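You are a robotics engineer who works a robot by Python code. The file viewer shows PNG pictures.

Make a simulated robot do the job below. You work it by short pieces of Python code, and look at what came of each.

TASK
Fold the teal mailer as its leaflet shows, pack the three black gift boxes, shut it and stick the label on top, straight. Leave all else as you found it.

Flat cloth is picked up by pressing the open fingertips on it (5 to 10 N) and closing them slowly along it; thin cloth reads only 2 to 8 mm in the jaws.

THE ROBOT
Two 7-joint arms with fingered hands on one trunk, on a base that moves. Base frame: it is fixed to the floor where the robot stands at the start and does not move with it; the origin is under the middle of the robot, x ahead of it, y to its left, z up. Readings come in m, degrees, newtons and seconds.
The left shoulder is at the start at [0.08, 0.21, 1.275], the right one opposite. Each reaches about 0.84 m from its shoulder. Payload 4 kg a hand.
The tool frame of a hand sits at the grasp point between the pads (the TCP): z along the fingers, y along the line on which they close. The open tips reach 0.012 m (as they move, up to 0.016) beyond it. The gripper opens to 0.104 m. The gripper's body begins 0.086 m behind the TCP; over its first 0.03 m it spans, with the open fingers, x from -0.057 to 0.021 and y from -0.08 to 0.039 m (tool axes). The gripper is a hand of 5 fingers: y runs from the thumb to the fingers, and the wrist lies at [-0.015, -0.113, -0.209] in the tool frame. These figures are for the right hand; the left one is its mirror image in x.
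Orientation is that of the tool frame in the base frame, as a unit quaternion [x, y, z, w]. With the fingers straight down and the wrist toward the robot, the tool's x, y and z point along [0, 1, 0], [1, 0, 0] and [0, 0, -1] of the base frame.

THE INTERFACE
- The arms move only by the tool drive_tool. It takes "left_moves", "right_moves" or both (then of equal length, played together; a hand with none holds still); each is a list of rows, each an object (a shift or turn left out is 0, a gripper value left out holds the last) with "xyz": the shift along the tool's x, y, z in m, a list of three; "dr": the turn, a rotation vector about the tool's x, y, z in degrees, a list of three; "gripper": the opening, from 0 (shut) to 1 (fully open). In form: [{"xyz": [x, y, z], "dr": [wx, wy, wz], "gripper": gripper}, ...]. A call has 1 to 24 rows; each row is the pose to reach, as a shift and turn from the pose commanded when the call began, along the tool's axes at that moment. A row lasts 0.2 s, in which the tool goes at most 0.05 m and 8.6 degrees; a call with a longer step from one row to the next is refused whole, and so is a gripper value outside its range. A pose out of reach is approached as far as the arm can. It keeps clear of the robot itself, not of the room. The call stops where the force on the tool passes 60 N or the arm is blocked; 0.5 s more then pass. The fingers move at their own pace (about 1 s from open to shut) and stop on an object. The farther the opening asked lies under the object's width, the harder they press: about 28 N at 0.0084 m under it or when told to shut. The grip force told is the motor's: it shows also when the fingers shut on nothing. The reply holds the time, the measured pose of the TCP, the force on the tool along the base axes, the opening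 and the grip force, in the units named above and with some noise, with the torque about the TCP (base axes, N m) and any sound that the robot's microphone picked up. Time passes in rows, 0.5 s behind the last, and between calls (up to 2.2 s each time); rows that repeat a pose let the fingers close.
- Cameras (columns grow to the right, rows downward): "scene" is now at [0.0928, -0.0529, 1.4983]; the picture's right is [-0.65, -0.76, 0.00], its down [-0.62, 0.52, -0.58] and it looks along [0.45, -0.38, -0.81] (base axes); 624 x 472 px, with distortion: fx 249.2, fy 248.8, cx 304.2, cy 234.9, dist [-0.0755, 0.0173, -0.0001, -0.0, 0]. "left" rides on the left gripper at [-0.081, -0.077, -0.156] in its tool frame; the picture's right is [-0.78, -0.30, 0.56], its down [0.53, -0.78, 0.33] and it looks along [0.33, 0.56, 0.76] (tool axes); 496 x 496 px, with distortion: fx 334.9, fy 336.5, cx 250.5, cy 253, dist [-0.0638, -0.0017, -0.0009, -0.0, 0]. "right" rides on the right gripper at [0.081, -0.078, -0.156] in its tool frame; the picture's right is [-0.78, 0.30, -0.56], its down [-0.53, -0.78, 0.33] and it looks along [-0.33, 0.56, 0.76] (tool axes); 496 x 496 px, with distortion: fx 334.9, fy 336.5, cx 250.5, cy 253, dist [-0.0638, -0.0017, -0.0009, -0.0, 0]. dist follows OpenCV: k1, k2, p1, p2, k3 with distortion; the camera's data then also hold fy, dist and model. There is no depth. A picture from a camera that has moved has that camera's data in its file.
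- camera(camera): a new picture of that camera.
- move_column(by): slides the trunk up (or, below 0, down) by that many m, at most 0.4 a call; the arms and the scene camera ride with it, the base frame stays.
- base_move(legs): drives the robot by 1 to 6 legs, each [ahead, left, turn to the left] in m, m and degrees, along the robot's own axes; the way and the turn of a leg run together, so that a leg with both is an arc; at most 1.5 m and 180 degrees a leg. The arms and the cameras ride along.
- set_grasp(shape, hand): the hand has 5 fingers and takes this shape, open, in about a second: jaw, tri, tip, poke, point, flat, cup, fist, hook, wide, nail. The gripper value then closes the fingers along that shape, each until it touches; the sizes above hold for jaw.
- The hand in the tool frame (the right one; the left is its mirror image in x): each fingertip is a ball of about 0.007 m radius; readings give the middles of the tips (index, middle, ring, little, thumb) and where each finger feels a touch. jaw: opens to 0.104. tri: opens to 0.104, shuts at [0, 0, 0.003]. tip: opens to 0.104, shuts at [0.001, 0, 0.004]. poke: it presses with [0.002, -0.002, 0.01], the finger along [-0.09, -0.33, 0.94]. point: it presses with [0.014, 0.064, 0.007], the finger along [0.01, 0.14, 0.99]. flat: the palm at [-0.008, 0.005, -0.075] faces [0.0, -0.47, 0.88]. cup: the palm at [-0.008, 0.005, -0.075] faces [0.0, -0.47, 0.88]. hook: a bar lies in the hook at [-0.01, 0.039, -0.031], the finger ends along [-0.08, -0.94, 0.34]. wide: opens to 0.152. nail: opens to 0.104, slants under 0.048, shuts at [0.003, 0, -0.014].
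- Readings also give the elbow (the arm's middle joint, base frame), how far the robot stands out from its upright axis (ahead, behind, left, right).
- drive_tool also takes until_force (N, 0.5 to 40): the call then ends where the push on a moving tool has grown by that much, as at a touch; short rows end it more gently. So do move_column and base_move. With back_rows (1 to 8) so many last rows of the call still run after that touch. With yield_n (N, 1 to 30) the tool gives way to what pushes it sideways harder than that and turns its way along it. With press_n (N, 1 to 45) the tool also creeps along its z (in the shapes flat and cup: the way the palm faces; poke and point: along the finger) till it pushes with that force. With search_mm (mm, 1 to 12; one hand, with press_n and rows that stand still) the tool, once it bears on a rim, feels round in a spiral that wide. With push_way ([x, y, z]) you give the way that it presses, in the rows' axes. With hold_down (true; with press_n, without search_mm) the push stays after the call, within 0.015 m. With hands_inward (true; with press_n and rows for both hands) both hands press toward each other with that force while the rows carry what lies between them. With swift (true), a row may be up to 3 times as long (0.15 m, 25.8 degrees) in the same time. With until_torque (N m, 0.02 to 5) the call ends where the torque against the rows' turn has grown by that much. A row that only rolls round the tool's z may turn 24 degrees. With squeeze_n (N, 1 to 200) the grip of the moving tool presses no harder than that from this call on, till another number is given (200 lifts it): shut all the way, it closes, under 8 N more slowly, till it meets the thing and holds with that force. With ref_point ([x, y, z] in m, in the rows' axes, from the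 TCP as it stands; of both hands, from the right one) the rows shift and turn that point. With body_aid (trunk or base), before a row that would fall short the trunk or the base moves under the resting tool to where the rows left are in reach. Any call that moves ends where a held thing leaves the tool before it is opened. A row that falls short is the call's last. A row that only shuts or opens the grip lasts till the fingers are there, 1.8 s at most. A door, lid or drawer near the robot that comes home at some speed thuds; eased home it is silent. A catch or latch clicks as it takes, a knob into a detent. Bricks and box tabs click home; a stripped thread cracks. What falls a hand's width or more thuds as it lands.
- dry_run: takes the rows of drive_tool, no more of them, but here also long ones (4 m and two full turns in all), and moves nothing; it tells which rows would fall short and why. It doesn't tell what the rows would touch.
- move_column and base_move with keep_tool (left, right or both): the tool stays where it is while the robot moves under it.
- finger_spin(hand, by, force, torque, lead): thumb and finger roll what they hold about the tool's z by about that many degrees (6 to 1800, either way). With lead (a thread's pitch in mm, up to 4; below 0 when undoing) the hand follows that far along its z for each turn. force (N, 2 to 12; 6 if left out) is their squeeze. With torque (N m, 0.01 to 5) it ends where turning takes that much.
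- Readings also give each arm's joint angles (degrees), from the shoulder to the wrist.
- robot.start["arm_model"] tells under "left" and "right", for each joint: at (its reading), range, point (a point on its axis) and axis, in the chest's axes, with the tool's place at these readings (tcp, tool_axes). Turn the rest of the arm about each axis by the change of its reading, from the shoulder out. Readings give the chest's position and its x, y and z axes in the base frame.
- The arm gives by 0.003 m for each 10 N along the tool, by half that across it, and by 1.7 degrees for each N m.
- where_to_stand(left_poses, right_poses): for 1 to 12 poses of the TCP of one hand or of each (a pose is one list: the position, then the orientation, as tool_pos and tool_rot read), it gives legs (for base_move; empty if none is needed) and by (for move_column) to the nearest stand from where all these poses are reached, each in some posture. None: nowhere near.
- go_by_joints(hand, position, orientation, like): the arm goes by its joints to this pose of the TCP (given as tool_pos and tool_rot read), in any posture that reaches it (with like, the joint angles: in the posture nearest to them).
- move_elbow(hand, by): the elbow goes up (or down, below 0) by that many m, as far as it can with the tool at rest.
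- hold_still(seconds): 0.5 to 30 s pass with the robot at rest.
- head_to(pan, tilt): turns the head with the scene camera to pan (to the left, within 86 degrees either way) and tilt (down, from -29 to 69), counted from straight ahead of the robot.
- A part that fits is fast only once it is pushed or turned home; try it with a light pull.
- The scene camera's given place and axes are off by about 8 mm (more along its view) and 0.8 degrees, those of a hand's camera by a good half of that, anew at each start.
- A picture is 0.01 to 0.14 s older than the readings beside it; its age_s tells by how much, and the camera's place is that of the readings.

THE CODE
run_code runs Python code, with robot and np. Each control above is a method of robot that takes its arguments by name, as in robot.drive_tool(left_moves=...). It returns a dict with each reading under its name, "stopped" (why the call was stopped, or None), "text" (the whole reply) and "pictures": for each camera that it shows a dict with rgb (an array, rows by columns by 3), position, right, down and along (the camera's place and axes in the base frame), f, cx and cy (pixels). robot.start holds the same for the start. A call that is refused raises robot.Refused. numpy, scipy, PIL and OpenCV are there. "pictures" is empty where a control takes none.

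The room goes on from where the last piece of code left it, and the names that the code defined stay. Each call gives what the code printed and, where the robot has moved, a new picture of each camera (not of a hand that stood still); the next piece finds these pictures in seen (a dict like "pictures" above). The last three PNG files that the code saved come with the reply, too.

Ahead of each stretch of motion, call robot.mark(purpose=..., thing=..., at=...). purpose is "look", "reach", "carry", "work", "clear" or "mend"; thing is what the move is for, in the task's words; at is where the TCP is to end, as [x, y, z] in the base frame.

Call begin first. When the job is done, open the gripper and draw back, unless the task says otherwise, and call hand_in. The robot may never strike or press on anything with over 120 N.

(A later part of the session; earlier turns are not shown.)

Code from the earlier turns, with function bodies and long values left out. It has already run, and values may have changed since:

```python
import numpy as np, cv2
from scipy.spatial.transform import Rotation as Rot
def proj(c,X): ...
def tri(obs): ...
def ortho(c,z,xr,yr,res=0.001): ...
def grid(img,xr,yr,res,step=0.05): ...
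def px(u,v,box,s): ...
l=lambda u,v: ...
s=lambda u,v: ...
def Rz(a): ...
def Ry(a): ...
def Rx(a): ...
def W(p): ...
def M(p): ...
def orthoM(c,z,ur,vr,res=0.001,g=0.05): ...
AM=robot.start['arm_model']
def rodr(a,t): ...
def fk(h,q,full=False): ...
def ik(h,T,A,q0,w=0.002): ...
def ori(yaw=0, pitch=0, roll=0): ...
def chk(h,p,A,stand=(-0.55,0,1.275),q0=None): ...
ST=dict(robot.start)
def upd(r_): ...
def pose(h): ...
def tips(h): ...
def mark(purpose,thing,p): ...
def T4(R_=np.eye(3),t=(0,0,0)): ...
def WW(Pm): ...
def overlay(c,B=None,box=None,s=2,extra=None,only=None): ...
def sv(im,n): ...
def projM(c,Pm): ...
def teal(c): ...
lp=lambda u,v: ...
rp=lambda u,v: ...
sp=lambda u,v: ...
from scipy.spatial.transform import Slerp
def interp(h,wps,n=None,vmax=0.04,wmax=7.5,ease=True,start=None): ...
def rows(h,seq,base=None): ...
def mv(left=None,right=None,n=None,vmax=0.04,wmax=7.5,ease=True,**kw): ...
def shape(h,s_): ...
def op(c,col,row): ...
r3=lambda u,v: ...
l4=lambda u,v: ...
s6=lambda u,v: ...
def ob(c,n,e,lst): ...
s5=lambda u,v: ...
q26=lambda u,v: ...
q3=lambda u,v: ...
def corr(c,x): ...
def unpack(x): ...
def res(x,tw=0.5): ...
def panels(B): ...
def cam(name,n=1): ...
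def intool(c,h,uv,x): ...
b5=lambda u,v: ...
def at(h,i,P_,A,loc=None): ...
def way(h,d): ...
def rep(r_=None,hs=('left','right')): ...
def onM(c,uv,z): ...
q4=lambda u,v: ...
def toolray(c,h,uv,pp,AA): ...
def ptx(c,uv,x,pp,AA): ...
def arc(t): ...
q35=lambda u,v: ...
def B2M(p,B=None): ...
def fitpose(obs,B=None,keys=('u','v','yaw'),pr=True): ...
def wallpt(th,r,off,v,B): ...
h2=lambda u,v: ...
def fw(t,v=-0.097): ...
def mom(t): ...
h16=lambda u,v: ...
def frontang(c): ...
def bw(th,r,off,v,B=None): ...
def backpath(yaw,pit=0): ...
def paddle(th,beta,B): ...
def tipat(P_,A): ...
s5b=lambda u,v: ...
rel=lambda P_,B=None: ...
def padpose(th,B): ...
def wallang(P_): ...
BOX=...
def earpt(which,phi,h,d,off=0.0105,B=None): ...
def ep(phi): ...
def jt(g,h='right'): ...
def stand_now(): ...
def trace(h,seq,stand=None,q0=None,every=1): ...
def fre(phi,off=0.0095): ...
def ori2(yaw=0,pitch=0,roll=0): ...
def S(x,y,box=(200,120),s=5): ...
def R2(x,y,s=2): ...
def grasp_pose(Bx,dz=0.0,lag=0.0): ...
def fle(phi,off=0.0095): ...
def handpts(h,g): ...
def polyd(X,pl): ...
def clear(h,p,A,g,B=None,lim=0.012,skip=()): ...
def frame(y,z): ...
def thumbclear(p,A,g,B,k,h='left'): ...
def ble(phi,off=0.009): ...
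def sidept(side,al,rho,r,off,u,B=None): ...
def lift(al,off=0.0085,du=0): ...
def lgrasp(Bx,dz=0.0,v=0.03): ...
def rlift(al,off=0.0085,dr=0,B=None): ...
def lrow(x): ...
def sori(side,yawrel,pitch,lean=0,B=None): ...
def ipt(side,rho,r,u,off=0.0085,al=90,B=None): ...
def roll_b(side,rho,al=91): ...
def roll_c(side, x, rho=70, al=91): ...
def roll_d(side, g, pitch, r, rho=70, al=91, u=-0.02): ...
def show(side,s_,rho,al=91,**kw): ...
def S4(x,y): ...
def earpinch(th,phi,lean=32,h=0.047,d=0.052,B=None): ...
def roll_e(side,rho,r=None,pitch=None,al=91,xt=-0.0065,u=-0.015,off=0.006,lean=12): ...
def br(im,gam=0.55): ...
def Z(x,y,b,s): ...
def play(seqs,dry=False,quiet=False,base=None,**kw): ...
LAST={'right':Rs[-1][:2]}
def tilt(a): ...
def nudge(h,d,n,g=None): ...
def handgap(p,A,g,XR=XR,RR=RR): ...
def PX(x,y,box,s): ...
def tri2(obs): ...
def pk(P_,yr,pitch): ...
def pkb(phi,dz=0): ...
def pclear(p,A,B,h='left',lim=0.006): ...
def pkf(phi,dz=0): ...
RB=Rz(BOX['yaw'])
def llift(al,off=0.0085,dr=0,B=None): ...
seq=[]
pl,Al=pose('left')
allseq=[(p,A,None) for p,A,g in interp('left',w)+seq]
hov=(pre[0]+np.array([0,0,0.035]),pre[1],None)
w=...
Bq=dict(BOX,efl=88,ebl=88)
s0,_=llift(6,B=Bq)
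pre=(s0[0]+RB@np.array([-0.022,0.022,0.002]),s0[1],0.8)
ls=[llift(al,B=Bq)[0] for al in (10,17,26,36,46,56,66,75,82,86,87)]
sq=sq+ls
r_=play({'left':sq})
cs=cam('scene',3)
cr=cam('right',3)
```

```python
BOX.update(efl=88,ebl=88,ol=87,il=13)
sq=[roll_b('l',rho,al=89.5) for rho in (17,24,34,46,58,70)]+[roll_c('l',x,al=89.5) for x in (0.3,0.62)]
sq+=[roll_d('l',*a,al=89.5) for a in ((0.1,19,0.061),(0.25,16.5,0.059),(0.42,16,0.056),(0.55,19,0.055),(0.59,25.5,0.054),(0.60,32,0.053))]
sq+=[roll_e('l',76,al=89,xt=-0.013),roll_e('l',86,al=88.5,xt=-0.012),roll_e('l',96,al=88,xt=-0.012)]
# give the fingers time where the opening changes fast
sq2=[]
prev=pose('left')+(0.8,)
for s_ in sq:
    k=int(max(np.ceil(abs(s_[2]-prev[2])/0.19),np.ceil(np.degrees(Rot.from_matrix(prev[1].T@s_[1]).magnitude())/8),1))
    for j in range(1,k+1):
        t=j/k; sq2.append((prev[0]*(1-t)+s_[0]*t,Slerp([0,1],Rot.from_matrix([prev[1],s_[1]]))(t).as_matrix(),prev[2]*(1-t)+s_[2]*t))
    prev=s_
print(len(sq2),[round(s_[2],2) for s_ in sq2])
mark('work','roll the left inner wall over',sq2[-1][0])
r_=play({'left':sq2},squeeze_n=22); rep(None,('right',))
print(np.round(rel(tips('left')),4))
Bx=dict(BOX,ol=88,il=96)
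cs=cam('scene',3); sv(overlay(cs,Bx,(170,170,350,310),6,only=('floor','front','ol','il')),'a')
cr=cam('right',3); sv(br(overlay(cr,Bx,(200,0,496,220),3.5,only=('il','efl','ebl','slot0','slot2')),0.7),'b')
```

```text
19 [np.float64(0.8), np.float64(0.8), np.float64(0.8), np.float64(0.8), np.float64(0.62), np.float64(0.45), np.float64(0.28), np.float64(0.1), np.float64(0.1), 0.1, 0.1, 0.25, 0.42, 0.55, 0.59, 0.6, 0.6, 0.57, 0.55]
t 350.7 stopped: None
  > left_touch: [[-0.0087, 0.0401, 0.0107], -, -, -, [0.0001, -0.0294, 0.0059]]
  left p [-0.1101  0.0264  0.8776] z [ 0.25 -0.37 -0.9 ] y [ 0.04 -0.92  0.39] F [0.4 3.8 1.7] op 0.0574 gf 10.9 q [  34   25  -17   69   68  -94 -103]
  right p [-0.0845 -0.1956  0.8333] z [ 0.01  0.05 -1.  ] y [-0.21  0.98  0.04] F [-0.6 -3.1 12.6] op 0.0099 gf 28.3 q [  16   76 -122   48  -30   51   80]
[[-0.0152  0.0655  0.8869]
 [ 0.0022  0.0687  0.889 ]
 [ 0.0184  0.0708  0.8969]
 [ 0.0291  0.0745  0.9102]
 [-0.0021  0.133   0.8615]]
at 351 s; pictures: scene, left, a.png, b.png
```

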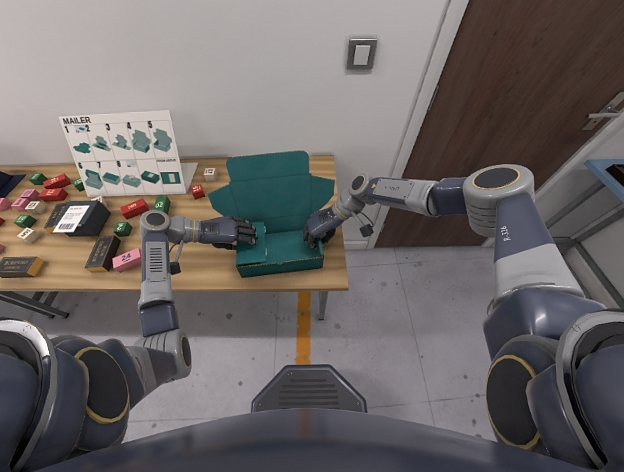

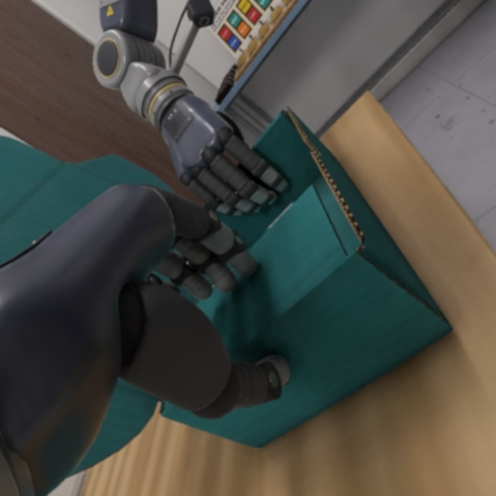

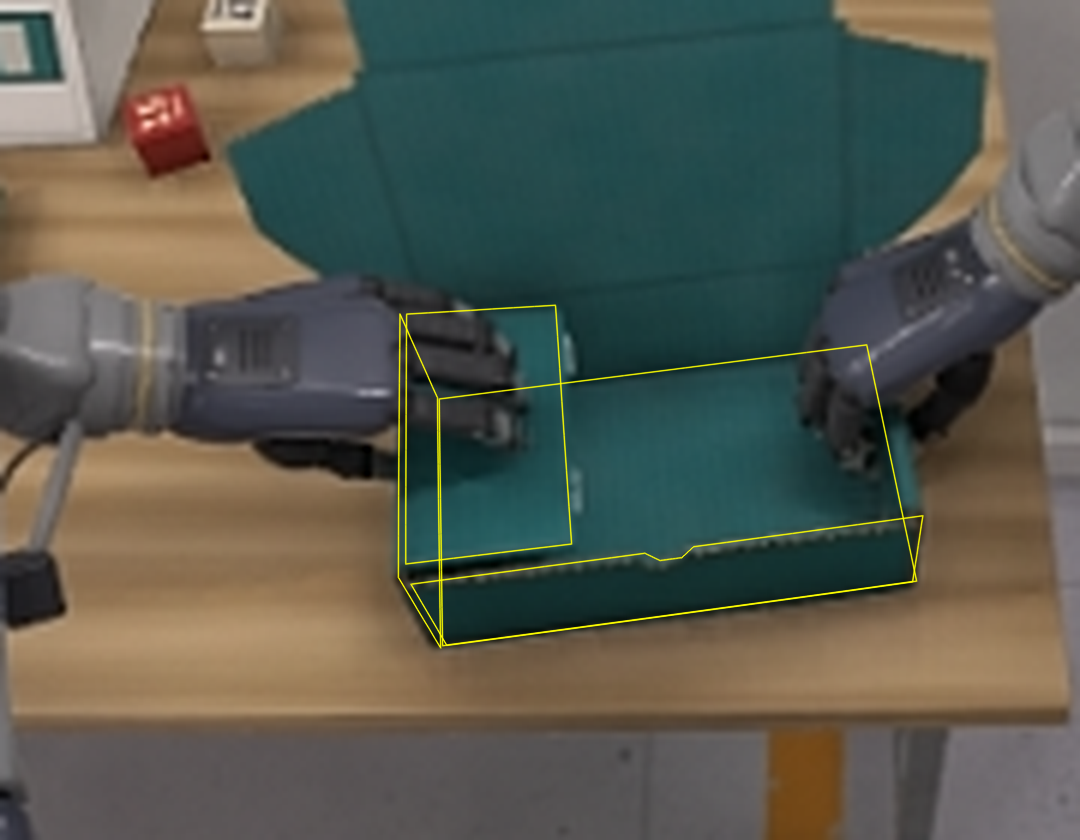

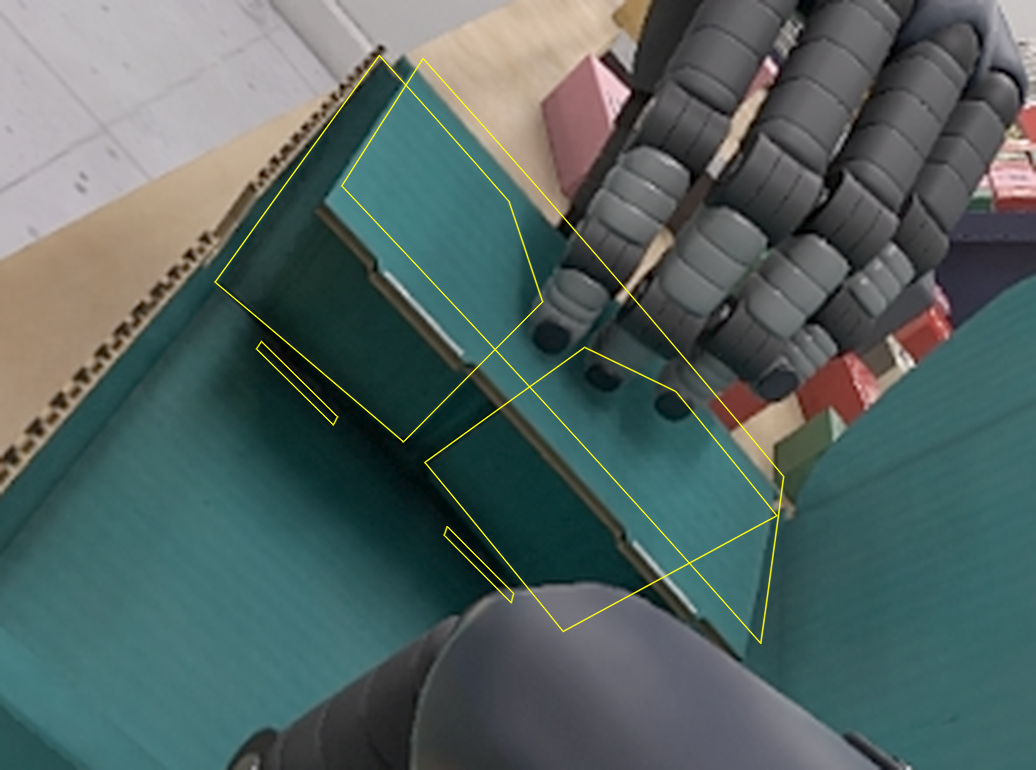

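```python
pl,Al=pose('left')
print([np.round(rel(pl+Al@np.array(t)),4) for t in ST['left_touch'] if t is not None], ST['left_fingertips'])
cl=cam('left',4); cr=cam('right',6)
sv(br(overlay(cl,Bx,(230,130,470,460),3.2,only=('ol','il','front')),0.7),'a')
sv(br(overlay(cl,None,(300,170,400,290),8),0.7),'b')
sv(br(overlay(cr,None,(250,50,400,200),7),0.45),'c')
```

```text
[array([-0.0165,  0.0609,  0.8817]), array([-0.0027,  0.1266,  0.861 ])] [[-0.0064, 0.0378, 0.0044], [0.0111, 0.0342, 0.0047], [0.0286, 0.0339, -0.0001], [0.0418, 0.0347, -0.0115], [0.0008, -0.0351, 0.003]]
at 351 s; pictures: a.png, b.png, c.png
```

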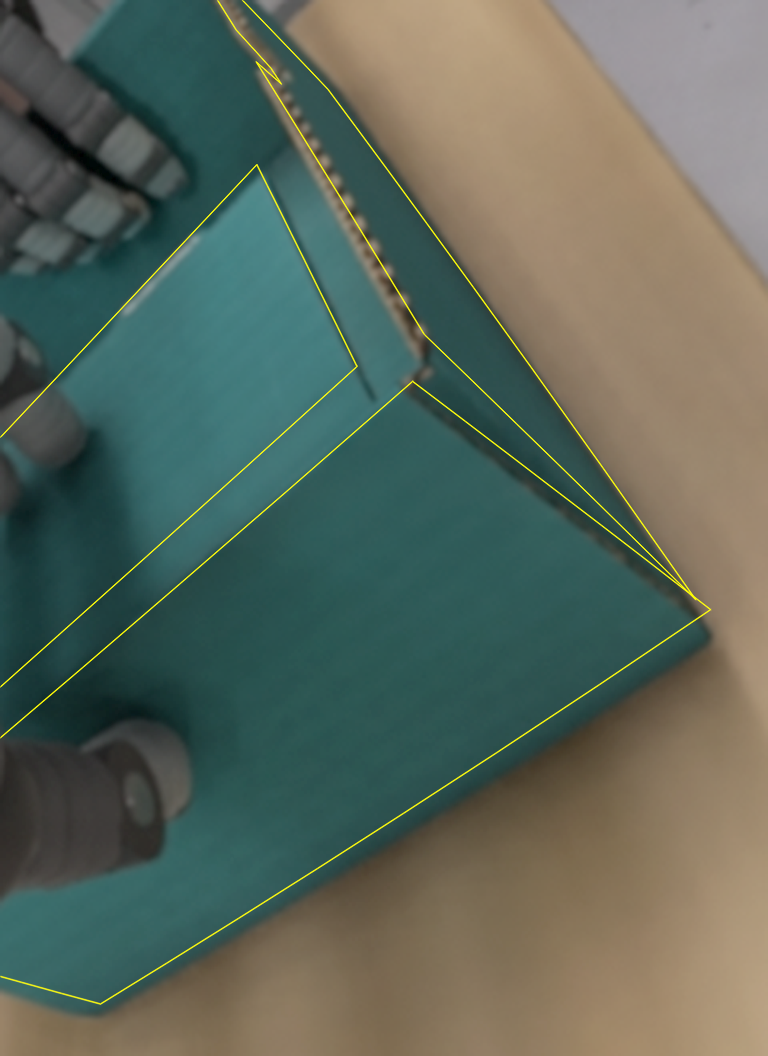

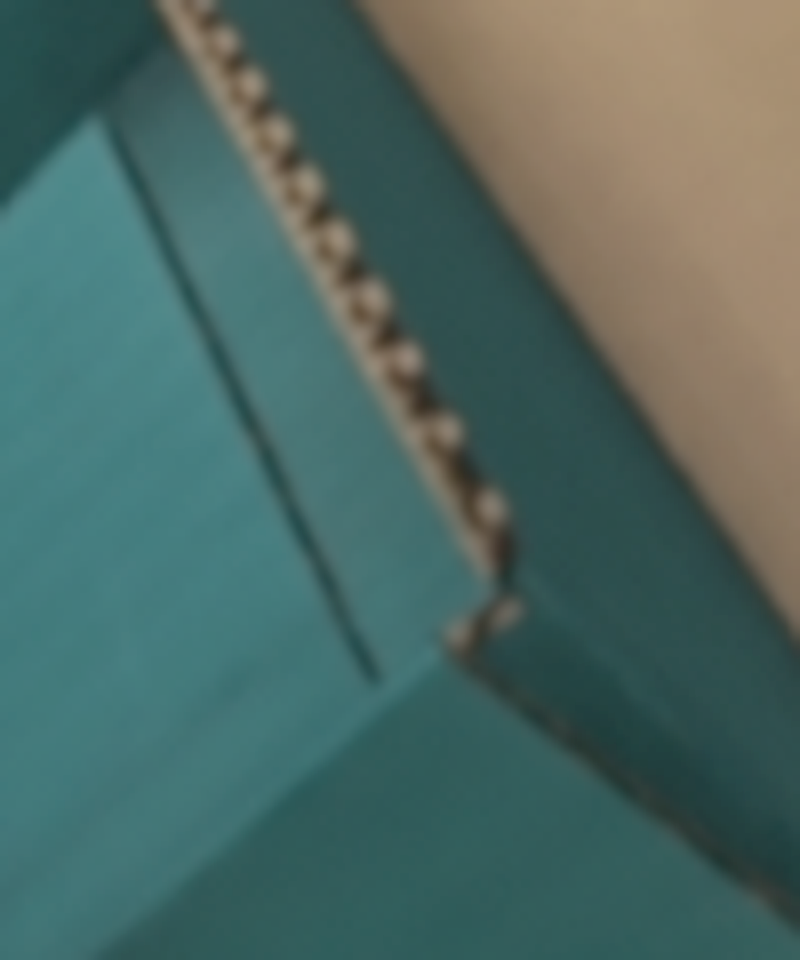

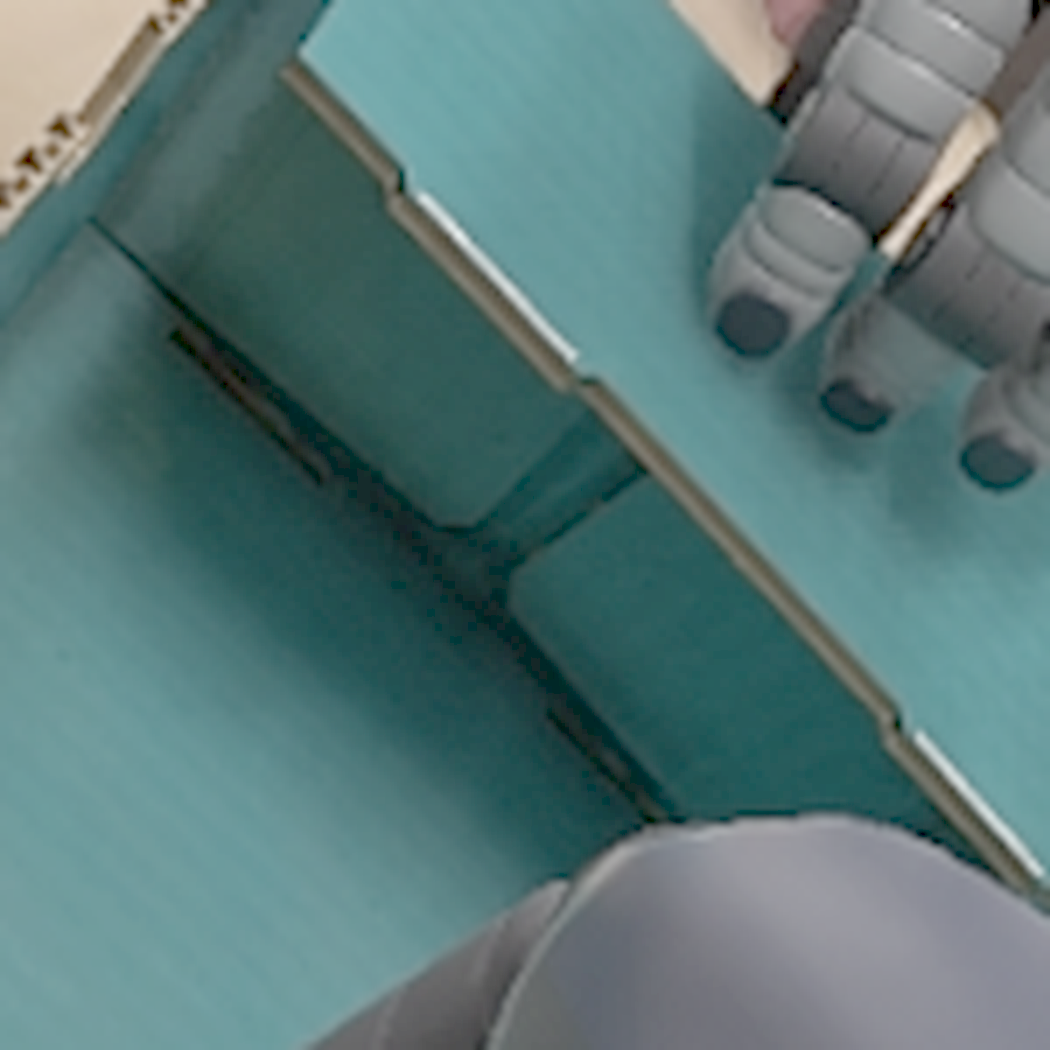

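```python
sq=[roll_e('l',rho,al=al,xt=xt) for rho,al,xt in ((104,88,-0.014),(112,88,-0.0145),(120,88,-0.0145),(128,88,-0.0145),(136,88,-0.014),(144,88,-0.0135),(152,88.5,-0.0125),(160,89,-0.011))]
print([round(s_[2],2) for s_ in sq])
mark('work','roll the left inner wall over',sq[-1][0])
r_=play({'left':sq},base={'left':LAST['left']},until_force=14); rep(None,('right',))
print(np.round(rel(tips('left')),4))
cl=cam('left',3); sv(br(overlay(cl,None,(260,130,400,290),6),0.7),'a')
cr=cam('right',3); sv(br(overlay(cr,None,(220,0,440,220),4.5),0.6),'b')
```

```text
[0.55, 0.53, 0.5, 0.46, 0.41, 0.35, 0.29, 0.22]
t 353.1 stopped: None
  > left_touch: [[-0.0059, 0.0209, 0.005], -, -, -, [-0.0001, -0.0138, 0.0025]]
  left p [-0.1152  0.0362  0.8447] z [ 0.22 -0.01 -0.98] y [ 0.13 -0.99  0.04] F [-0.1 -1.3  2.2] op 0.0354 gf 6.5 q [ 32  21 -23  79  48 -88 -93]
  right p [-0.085  -0.1958  0.8334] z [ 0.01  0.05 -1.  ] y [-0.21  0.98  0.04] F [-0.9  0.  12.7] op 0.0096 gf 28.1 q [  16   76 -122   48  -30   51   80]
[[-0.0143  0.0876  0.8404]
 [ 0.001   0.0872  0.8446]
 [ 0.0165  0.0907  0.8513]
 [ 0.0286  0.0906  0.8666]
 [-0.0097  0.1335  0.8419]]
at 353 s; pictures: scene, left, a.png, b.png
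```

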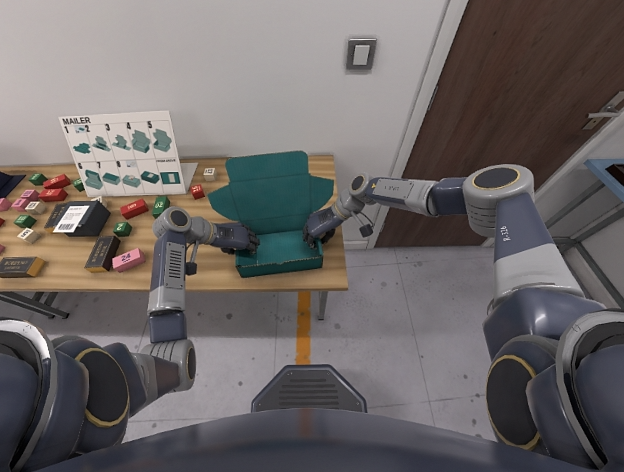

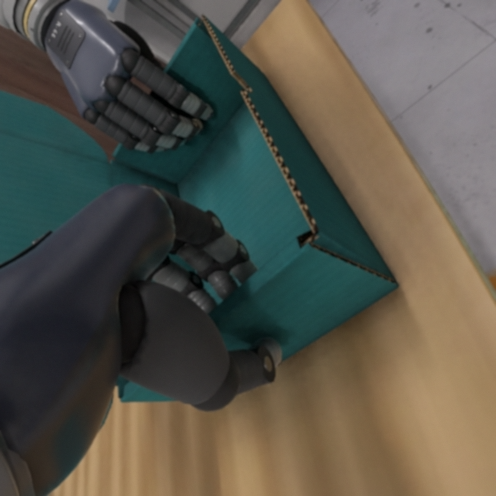

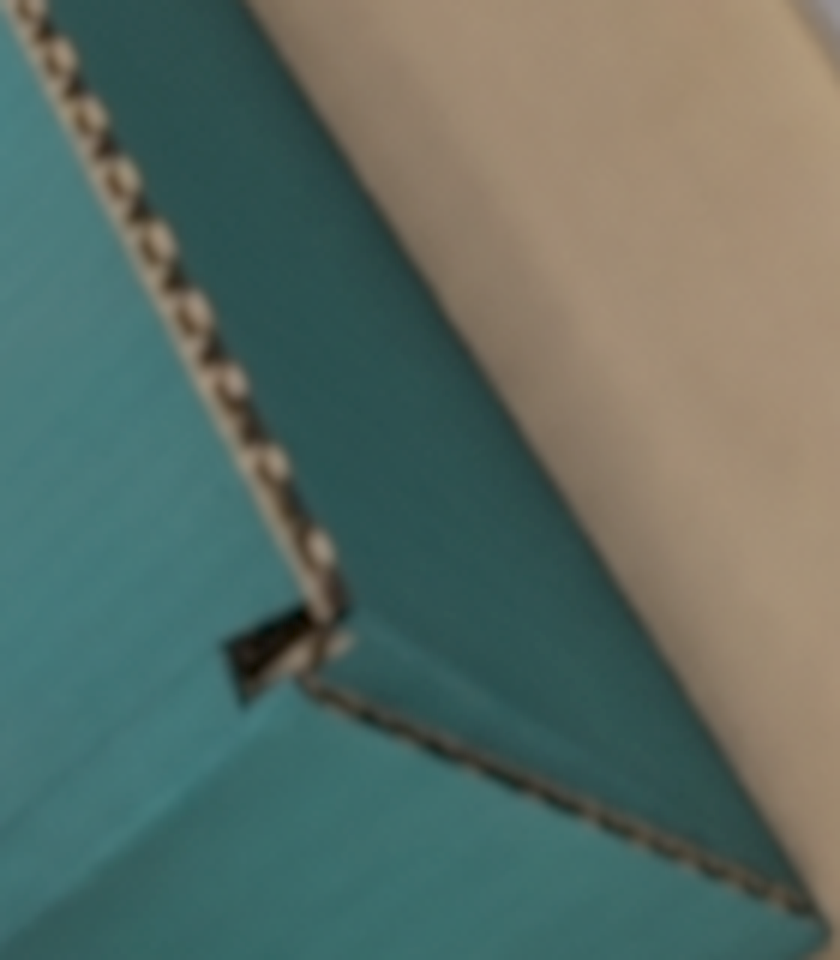

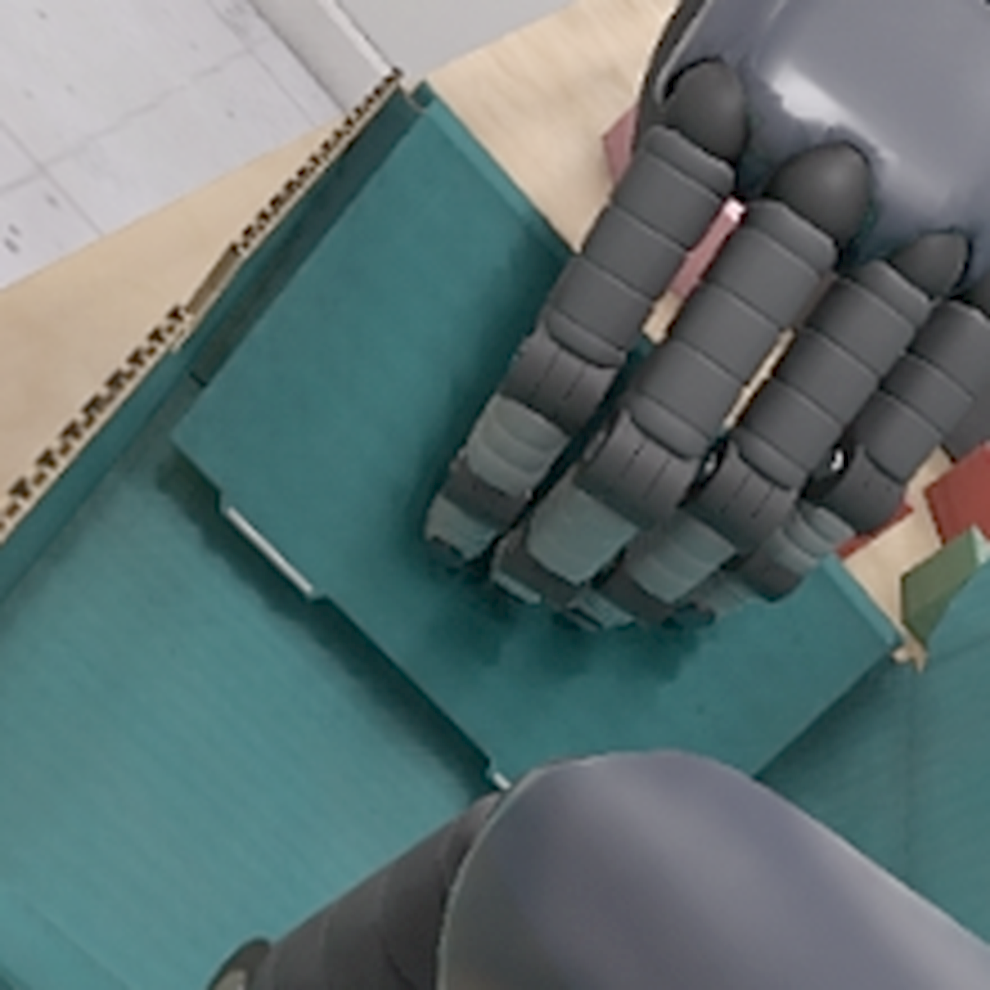

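```python
sq=[roll_e('l',rho,al=al,xt=xt,lean=ln) for rho,al,xt,ln in ((165,89,-0.0105,10),(170,89,-0.010,7),(175,89,-0.0095,4))]
A1=sori('l',90,1,1); p1=B2M((-0.0085,0.1238,0.836))
sq+=[(p1,A1,0.04),(p1,A1,0.0)]
for s_ in sq: print(np.round(rel(s_[0]),4),round(s_[2],2))
mark('work','press the left inner wall against the ears',p1)
r_=play({'left':sq},base={'left':LAST['left']},squeeze_n=24); rep(None,('right',))
pl,Al=pose('left')
print([np.round(rel(pl+Al@np.array(t)),4) for t in ST['left_touch'] if t is not None])
cr=cam('right',3); sv(br(overlay(cr,None,(220,0,440,220),4.5),0.6),'b')
```

```text
[-0.0097  0.1159  0.8435] 0.18
[-0.0095  0.1177  0.8424] 0.14
[-0.0093  0.1192  0.8416] 0.1
[-0.0085  0.1238  0.836 ] 0.04
[-0.0085  0.1238  0.836 ] 0.0
t 354.7 stopped: None
  > left_touch: [[-0.0048, 0.0146, 0.0047], [0.011, 0.0143, 0.0049], [0.0285, 0.0139, 0.0001], -, [-0.0002, -0.0075, 0.0009]]
  left p [-0.1143  0.0444  0.8418] z [ 0.03 -0.03 -1.  ] y [ 0.13 -0.99  0.03] F [-1.4 -5.1 13.5] op 0.0248 gf 19.7 q [ 29  29 -22  68  50 -94 -88]
  right p [-0.0839 -0.1952  0.8343] z [ 0.02  0.05 -1.  ] y [-0.21  0.98  0.05] F [ 0.3  1.  11.9] op 0.0096 gf 27.8 q [  16   76 -122   48  -30   51   80]
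[array([-0.013 ,  0.1058,  0.8374]), array([0.0028, 0.1058, 0.8376]), array([0.0202, 0.1061, 0.8428]), array([-0.0082,  0.1279,  0.8407])]
at 355 s; pictures: scene, left, b.png
```

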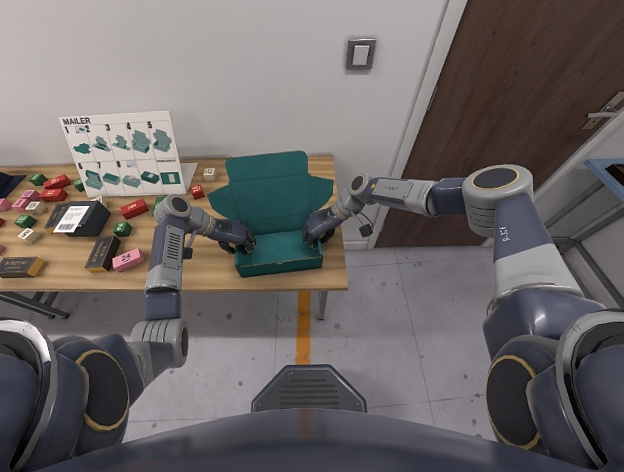

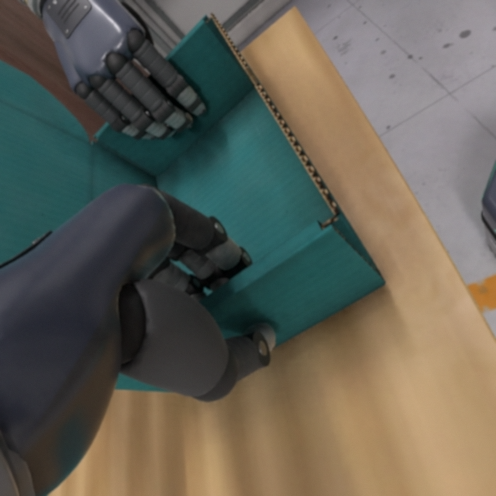

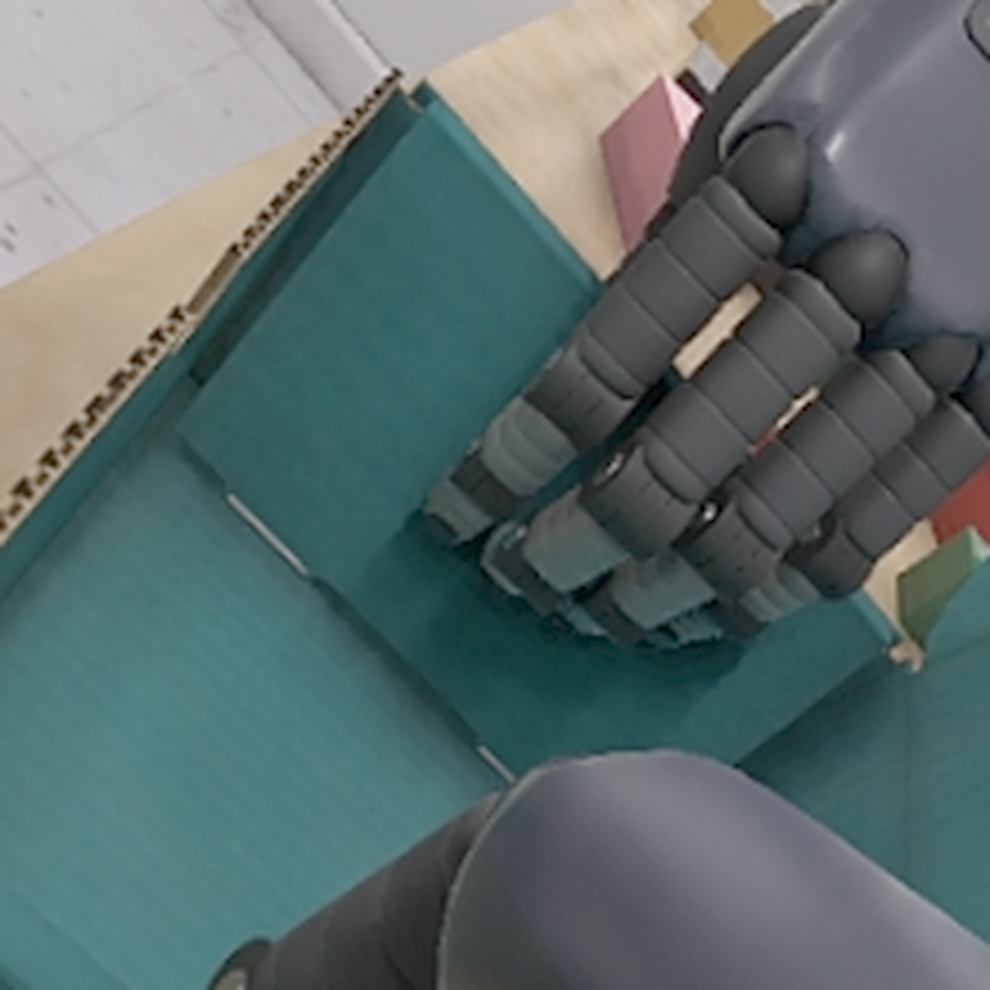

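```python
p0,A0=LAST['left']
sq=[(p0+np.array([0,0,dz]),A0,0.0) for dz in (0.004,0.008,0.008,0.008)]
mark('work','press the left inner wall against the ears',sq[-1][0])
r_=play({'left':sq},base={'left':LAST['left']},squeeze_n=40); rep(None,('right',))
pl,Al=pose('left')
print([np.round(rel(pl+Al@np.array(t)),4) for t in ST['left_touch'] if t is not None])
cr=cam('right',3); sv(br(overlay(cr,None,(220,0,440,220),4.5),0.6),'b')
```

```text
t 356.0 stopped: None
  > left_touch: [[-0.005, 0.0139, 0.0043], [0.0107, 0.0127, 0.0035], [0.0273, 0.0127, 0.0], -, [0.0, -0.0067, 0.001]]
  left p [-0.115   0.0451  0.8433] z [ 0.02 -0.02 -1.  ] y [ 0.14 -0.99  0.02] F [ 0.4 -2.9  0.5] op 0.0189 gf 27.7 q [ 29  29 -22  69  49 -94 -88]
  right p [-0.0836 -0.1949  0.8342] z [ 0.01  0.05 -1.  ] y [-0.21  0.98  0.05] F [-1.4  0.2 11.6] op 0.0094 gf 27.8 q [  16   76 -122   49  -30   51   80]
[array([-0.0138,  0.1073,  0.8393]), array([0.0019, 0.1084, 0.8403]), array([0.0185, 0.1084, 0.8441]), array([-0.0087,  0.1279,  0.8421])]
at 356 s; pictures: scene, left, b.png
```

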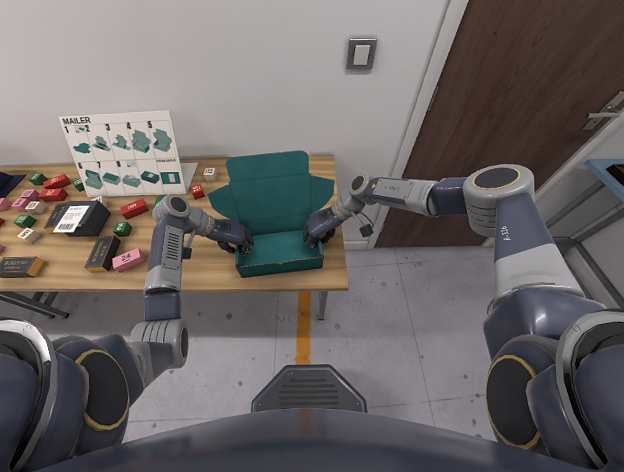

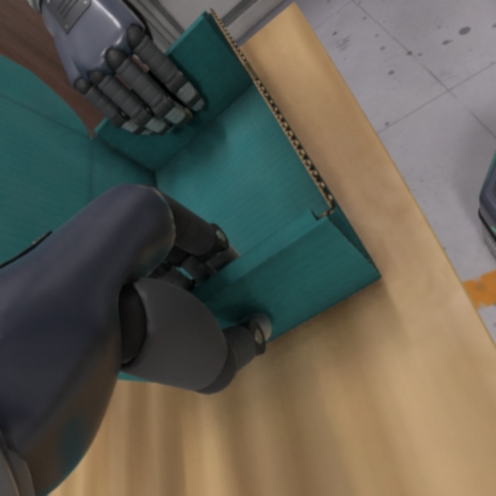

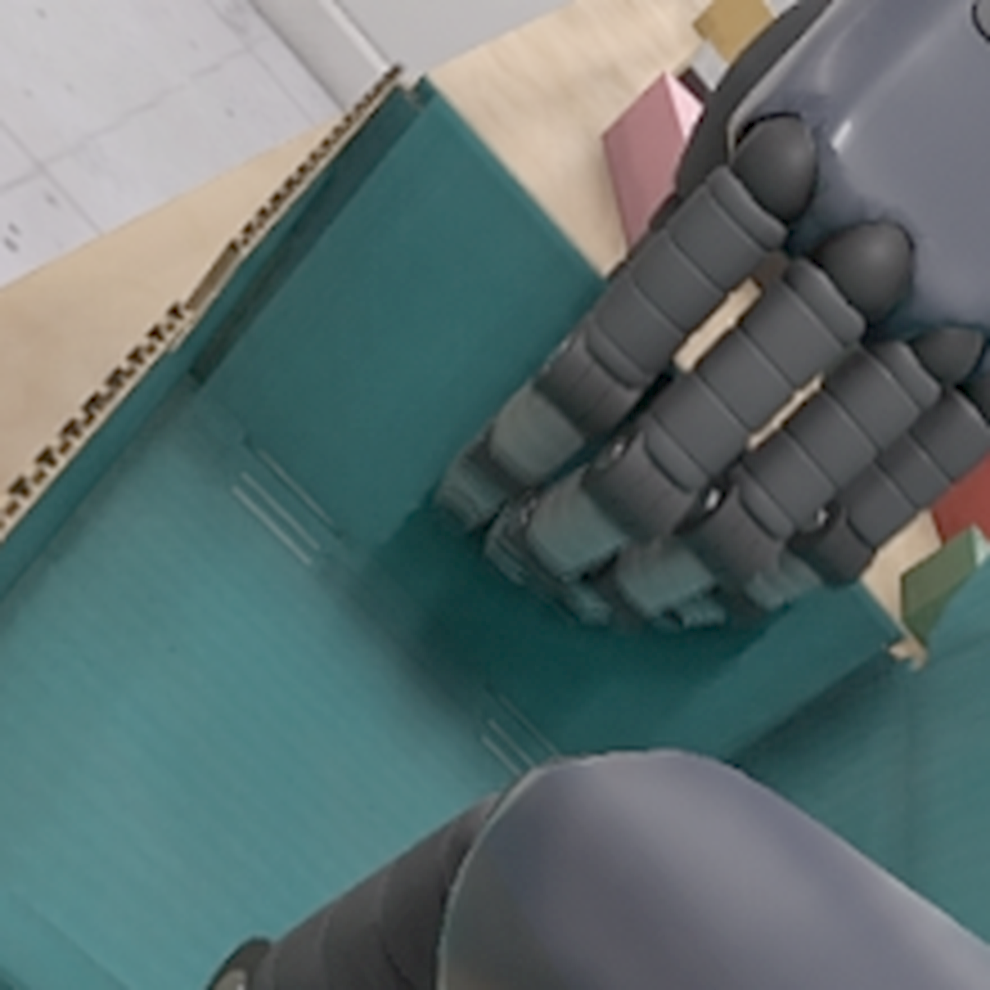

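```python
r_=upd(robot.hold_still(seconds=0.6)); rep(r_)
pl,Al=pose('left')
print([np.round(rel(pl+Al@np.array(t)),4) for t in ST['left_touch'] if t is not None])
cr=cam('right',4); sv(br(overlay(cr,None,(220,0,440,220),4.5),0.6),'b')
cl=cam('left',4); sv(br(overlay(cl,None,(260,150,400,310),6),0.7),'a')
cs=cam('scene',4); sv(overlay(cs,dict(BOX,ol=90,il=180),(170,170,350,310),6,only=('floor','front','ol','orr')),'c')
```

```text
t 357.0 stopped: None
  > left_touch: [[-0.0044, 0.0068, 0.0032], [0.0108, 0.007, 0.0021], [0.027, 0.0072, -0.0012], [0.0431, 0.0068, -0.0124], [0.0001, -0.0036, 0.0012]]
  > right_touch: [[0.0078, 0.0086, 0.0022], [-0.0105, 0.0071, 0.0024], [-0.0261, 0.0056, -0.0028], -, [0.0001, -0.0021, 0.002]]
  left p [-0.1161  0.0486  0.843 ] z [ 0.02 -0.02 -1.  ] y [ 0.14 -0.99  0.02] F [-1.3  2.1  0.4] op 0.0115 gf 28.3 q [ 30  29 -22  69  49 -94 -88]
  right p [-0.0835 -0.195   0.8342] z [ 0.01  0.05 -1.  ] y [-0.21  0.98  0.04] F [-1.5 -1.5 12.2] op 0.0094 gf 28.3 q [  16   76 -122   48  -30   51   80]
[array([-0.0137,  0.1179,  0.8399]), array([0.0015, 0.1177, 0.8413]), array([0.0176, 0.1175, 0.8448]), array([0.0335, 0.1181, 0.8563]), array([-0.0092,  0.1284,  0.8417])]
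at 357 s; pictures: scene, left, b.png, a.png, c.png
```

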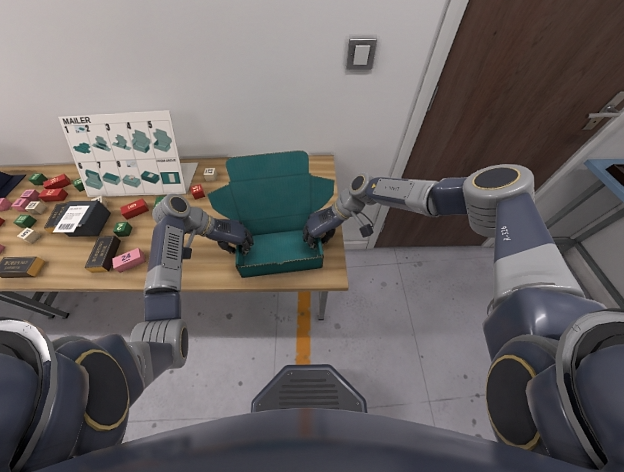

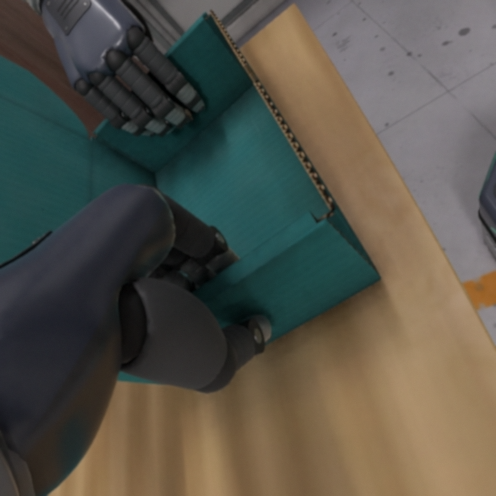

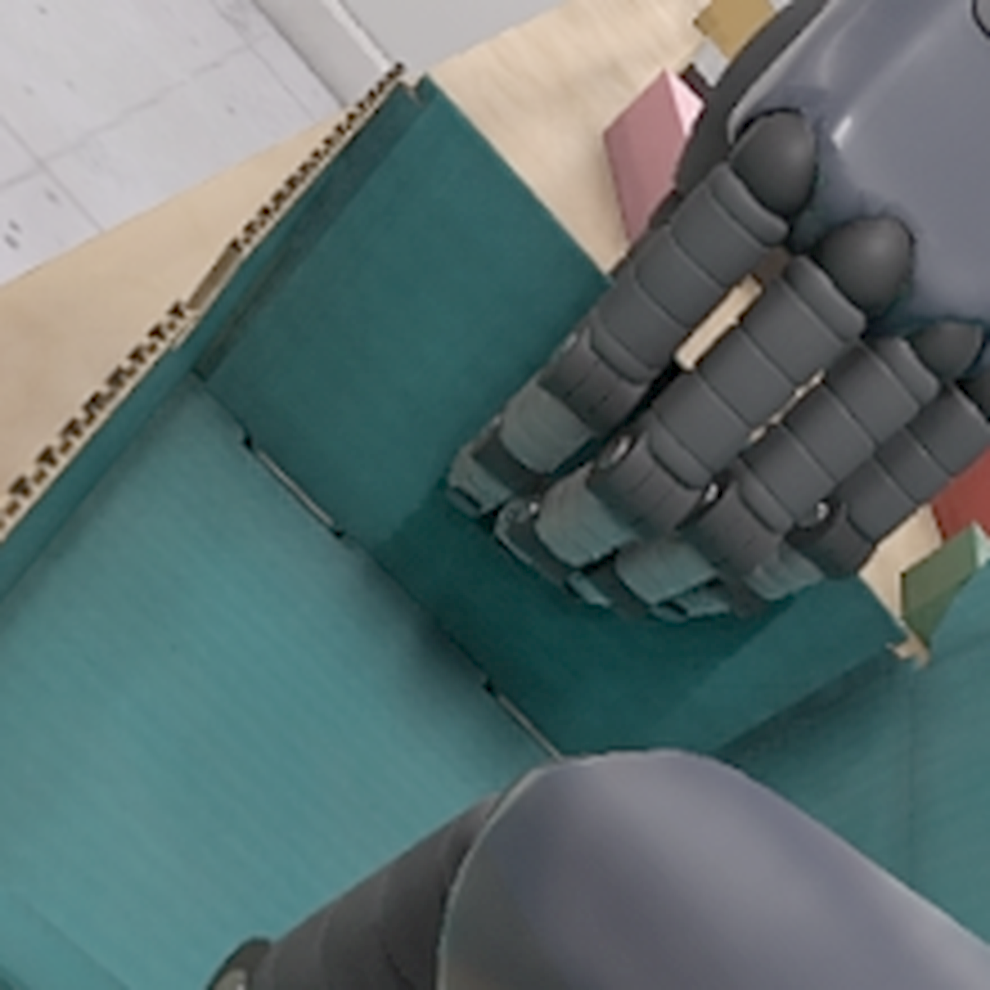

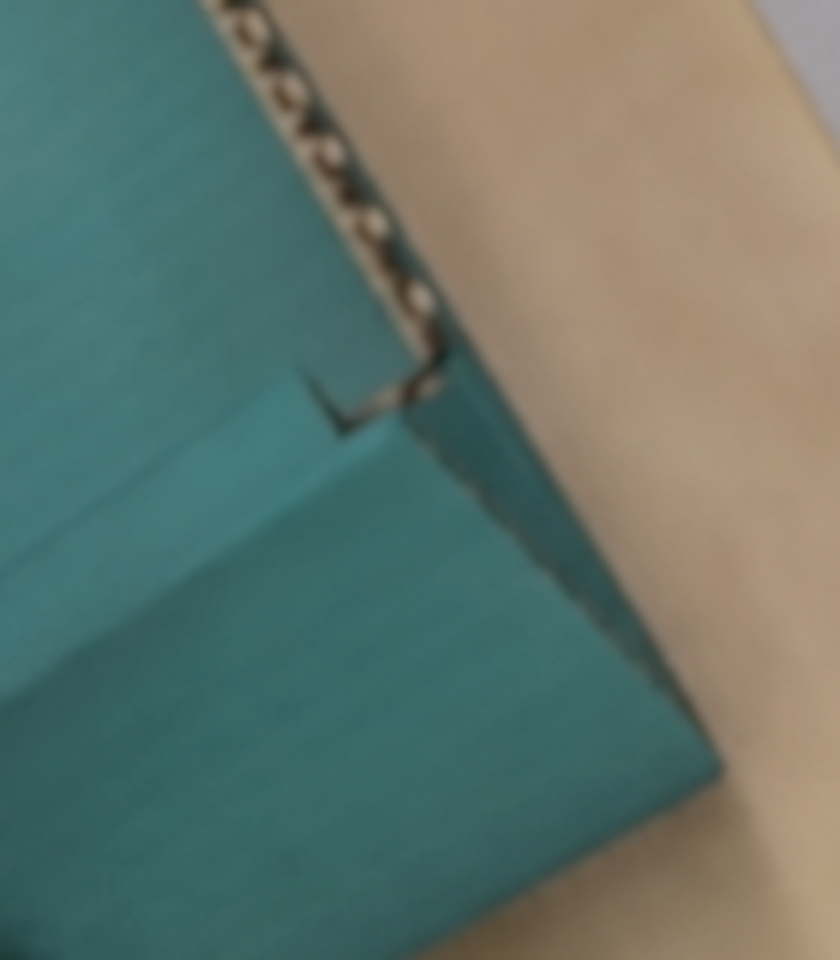

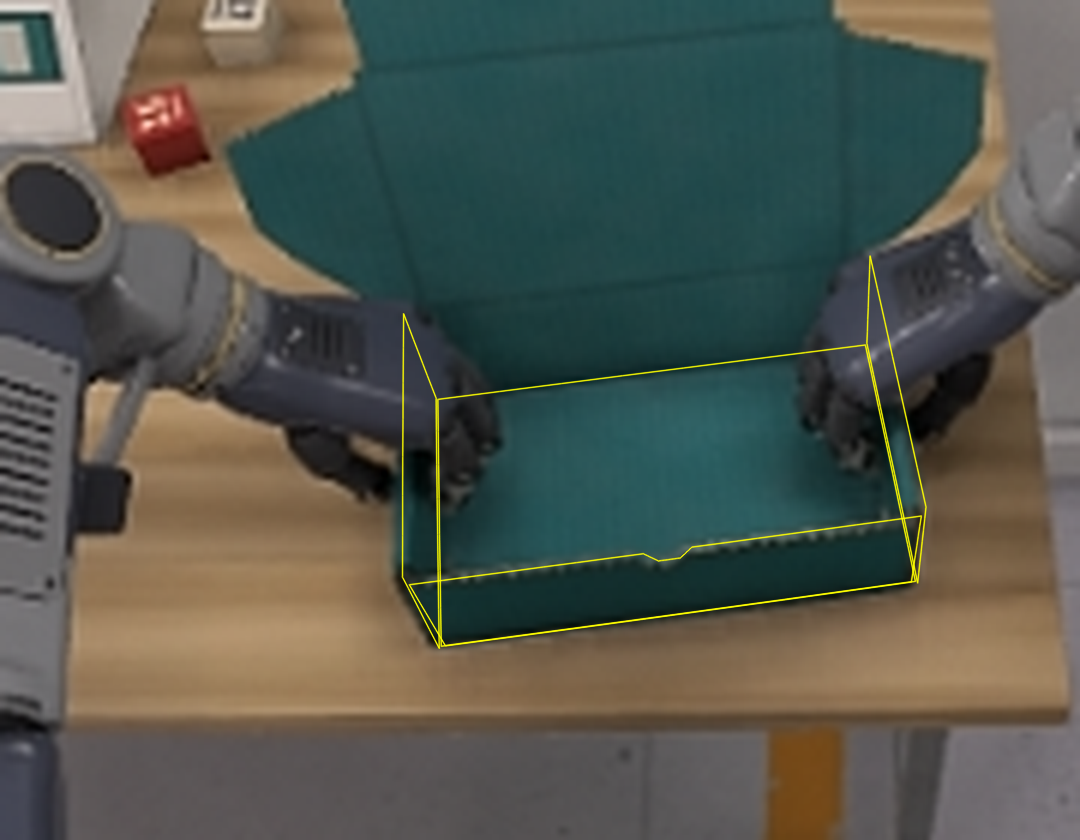

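```python
pr,Ar=pose('right')
cR_=np.mean([rel(pr+Ar@np.array(t))[1] for t in ST['right_touch'][:3]])/2+rel(pr+Ar@np.array(ST['right_touch'][4]))[1]/2
print('right centre',cR_)
sh=(0.1231+cR_)/2; c_=B2M((0,sh,0)); BOX.update(u=c_[0],v=c_[1],ol=90,il=180,efl=90,ebl=90); print(sh,(0.1231-cR_)/2)
RB=Rz(BOX['yaw']); dv=RB@np.array([0,-1,0.])
ApR=ori(BOX['yaw']+28,31,0); tipR=np.array([0.002,0.001,0.0034])
RP=B2M((-0.059,0.1175,0.8835+0.007))
hov=RP+np.array([0,0,0.035])+RB@np.array([-0.01,-0.07,0])-ApR@tipR
w=[(pr+np.array([0,0,0.004]),Ar,0.25),(pr+np.array([0,0,0.075])+RB@np.array([-0.005,0.003,0]),Ar,0.3),(hov,ApR,0.3)]
sq=[(pr+np.array([0,0,0.001]),Ar,0.22)]+interp('right',w)
sq=[(p,A,max(g,0.25)) for p,A,g in sq]
pl,Al=pose('left'); PL,RL,NL=handpts('left',0.08); XL=pl+PL@Al.T
def gapR(p,A,g):
    P_,R_,N_=handpts('right',g); X=p+P_@A.T
    D=np.linalg.norm(X[:,None]-XL[None],axis=2)-R_[:,None]-RL[None]
    i,j=np.unravel_index(D.argmin(),D.shape); return str(N_[i]),str(NL[j]),round(D.min(),3)
for s_ in sq[::2]+[sq[-1]]: print(np.round(rel(s_[0]),3),clear('right',*s_,lim=0.008),gapR(*s_))
print(gapR(RP-ApR@tipR,ApR,0))
trace('right',sq+[(RP-ApR@tipR,ApR,0)],every=4)
play({'right':sq+[(RP-ApR@tipR,ApR,0.3),(RP-ApR@tipR-[0,0,0.03],ApR,0.3)]},dry=True);
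```

```text
right centre -0.11803833933113148
0.002530830334434263 0.12056916966556575
[-0.012 -0.123  0.835] {'efr': ('idx_t', 7), 'ir': ('idx_t', 4)} ('lit', 'lit', np.float64(0.152))
[-0.015 -0.122  0.897] {} ('ring', 'lit', np.float64(0.158))
[-0.021 -0.115  0.914] {} ('idx', 'idx', np.float64(0.163))
[-0.029 -0.098  0.92 ] {} ('idx', 'palm', np.float64(0.151))
[-0.038 -0.072  0.924] {} ('idx_t', 'idx', np.float64(0.13))
[-0.049 -0.036  0.927] {} ('idx_t', 'idx', np.float64(0.1))
[-0.061  0.008  0.928] {} ('idx_t', 'idx', np.float64(0.065))
[-0.07   0.045  0.928] {} ('idx_t', 'palm', np.float64(0.041))
[-0.07   0.045  0.928] {} ('idx_t', 'palm', np.float64(0.041))
('ring_t', 'idx', np.float64(0.002))
0 [  16   75 -122   47  -30   52   80] 0.0 0.0 elb [-0.25 -0.46  1.21] wr [-0.05 -0.31  1.04]
4 [  25   87 -122   68  -28   41   91] 0.0 0.0 elb [-0.26 -0.51  1.27] wr [-0.08 -0.32  1.11]
8 [  31   86 -125   90  -24    4  101] 0.0 0.0 elb [-0.28 -0.53  1.26] wr [-0.18 -0.31  1.09]
12 [  22   73 -124  101  -18  -42  102] 0.0 0.0 elb [-0.26 -0.49  1.19] wr [-0.28 -0.22  1.06]
15 [  -2   59 -113   83  -19  -57  105] 0.0 0.0 elb [-0.26 -0.37  1.12] wr [-0.32 -0.1   1.01]
DRY 17 every row is in reach
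at 357 s; pictures: scene
```

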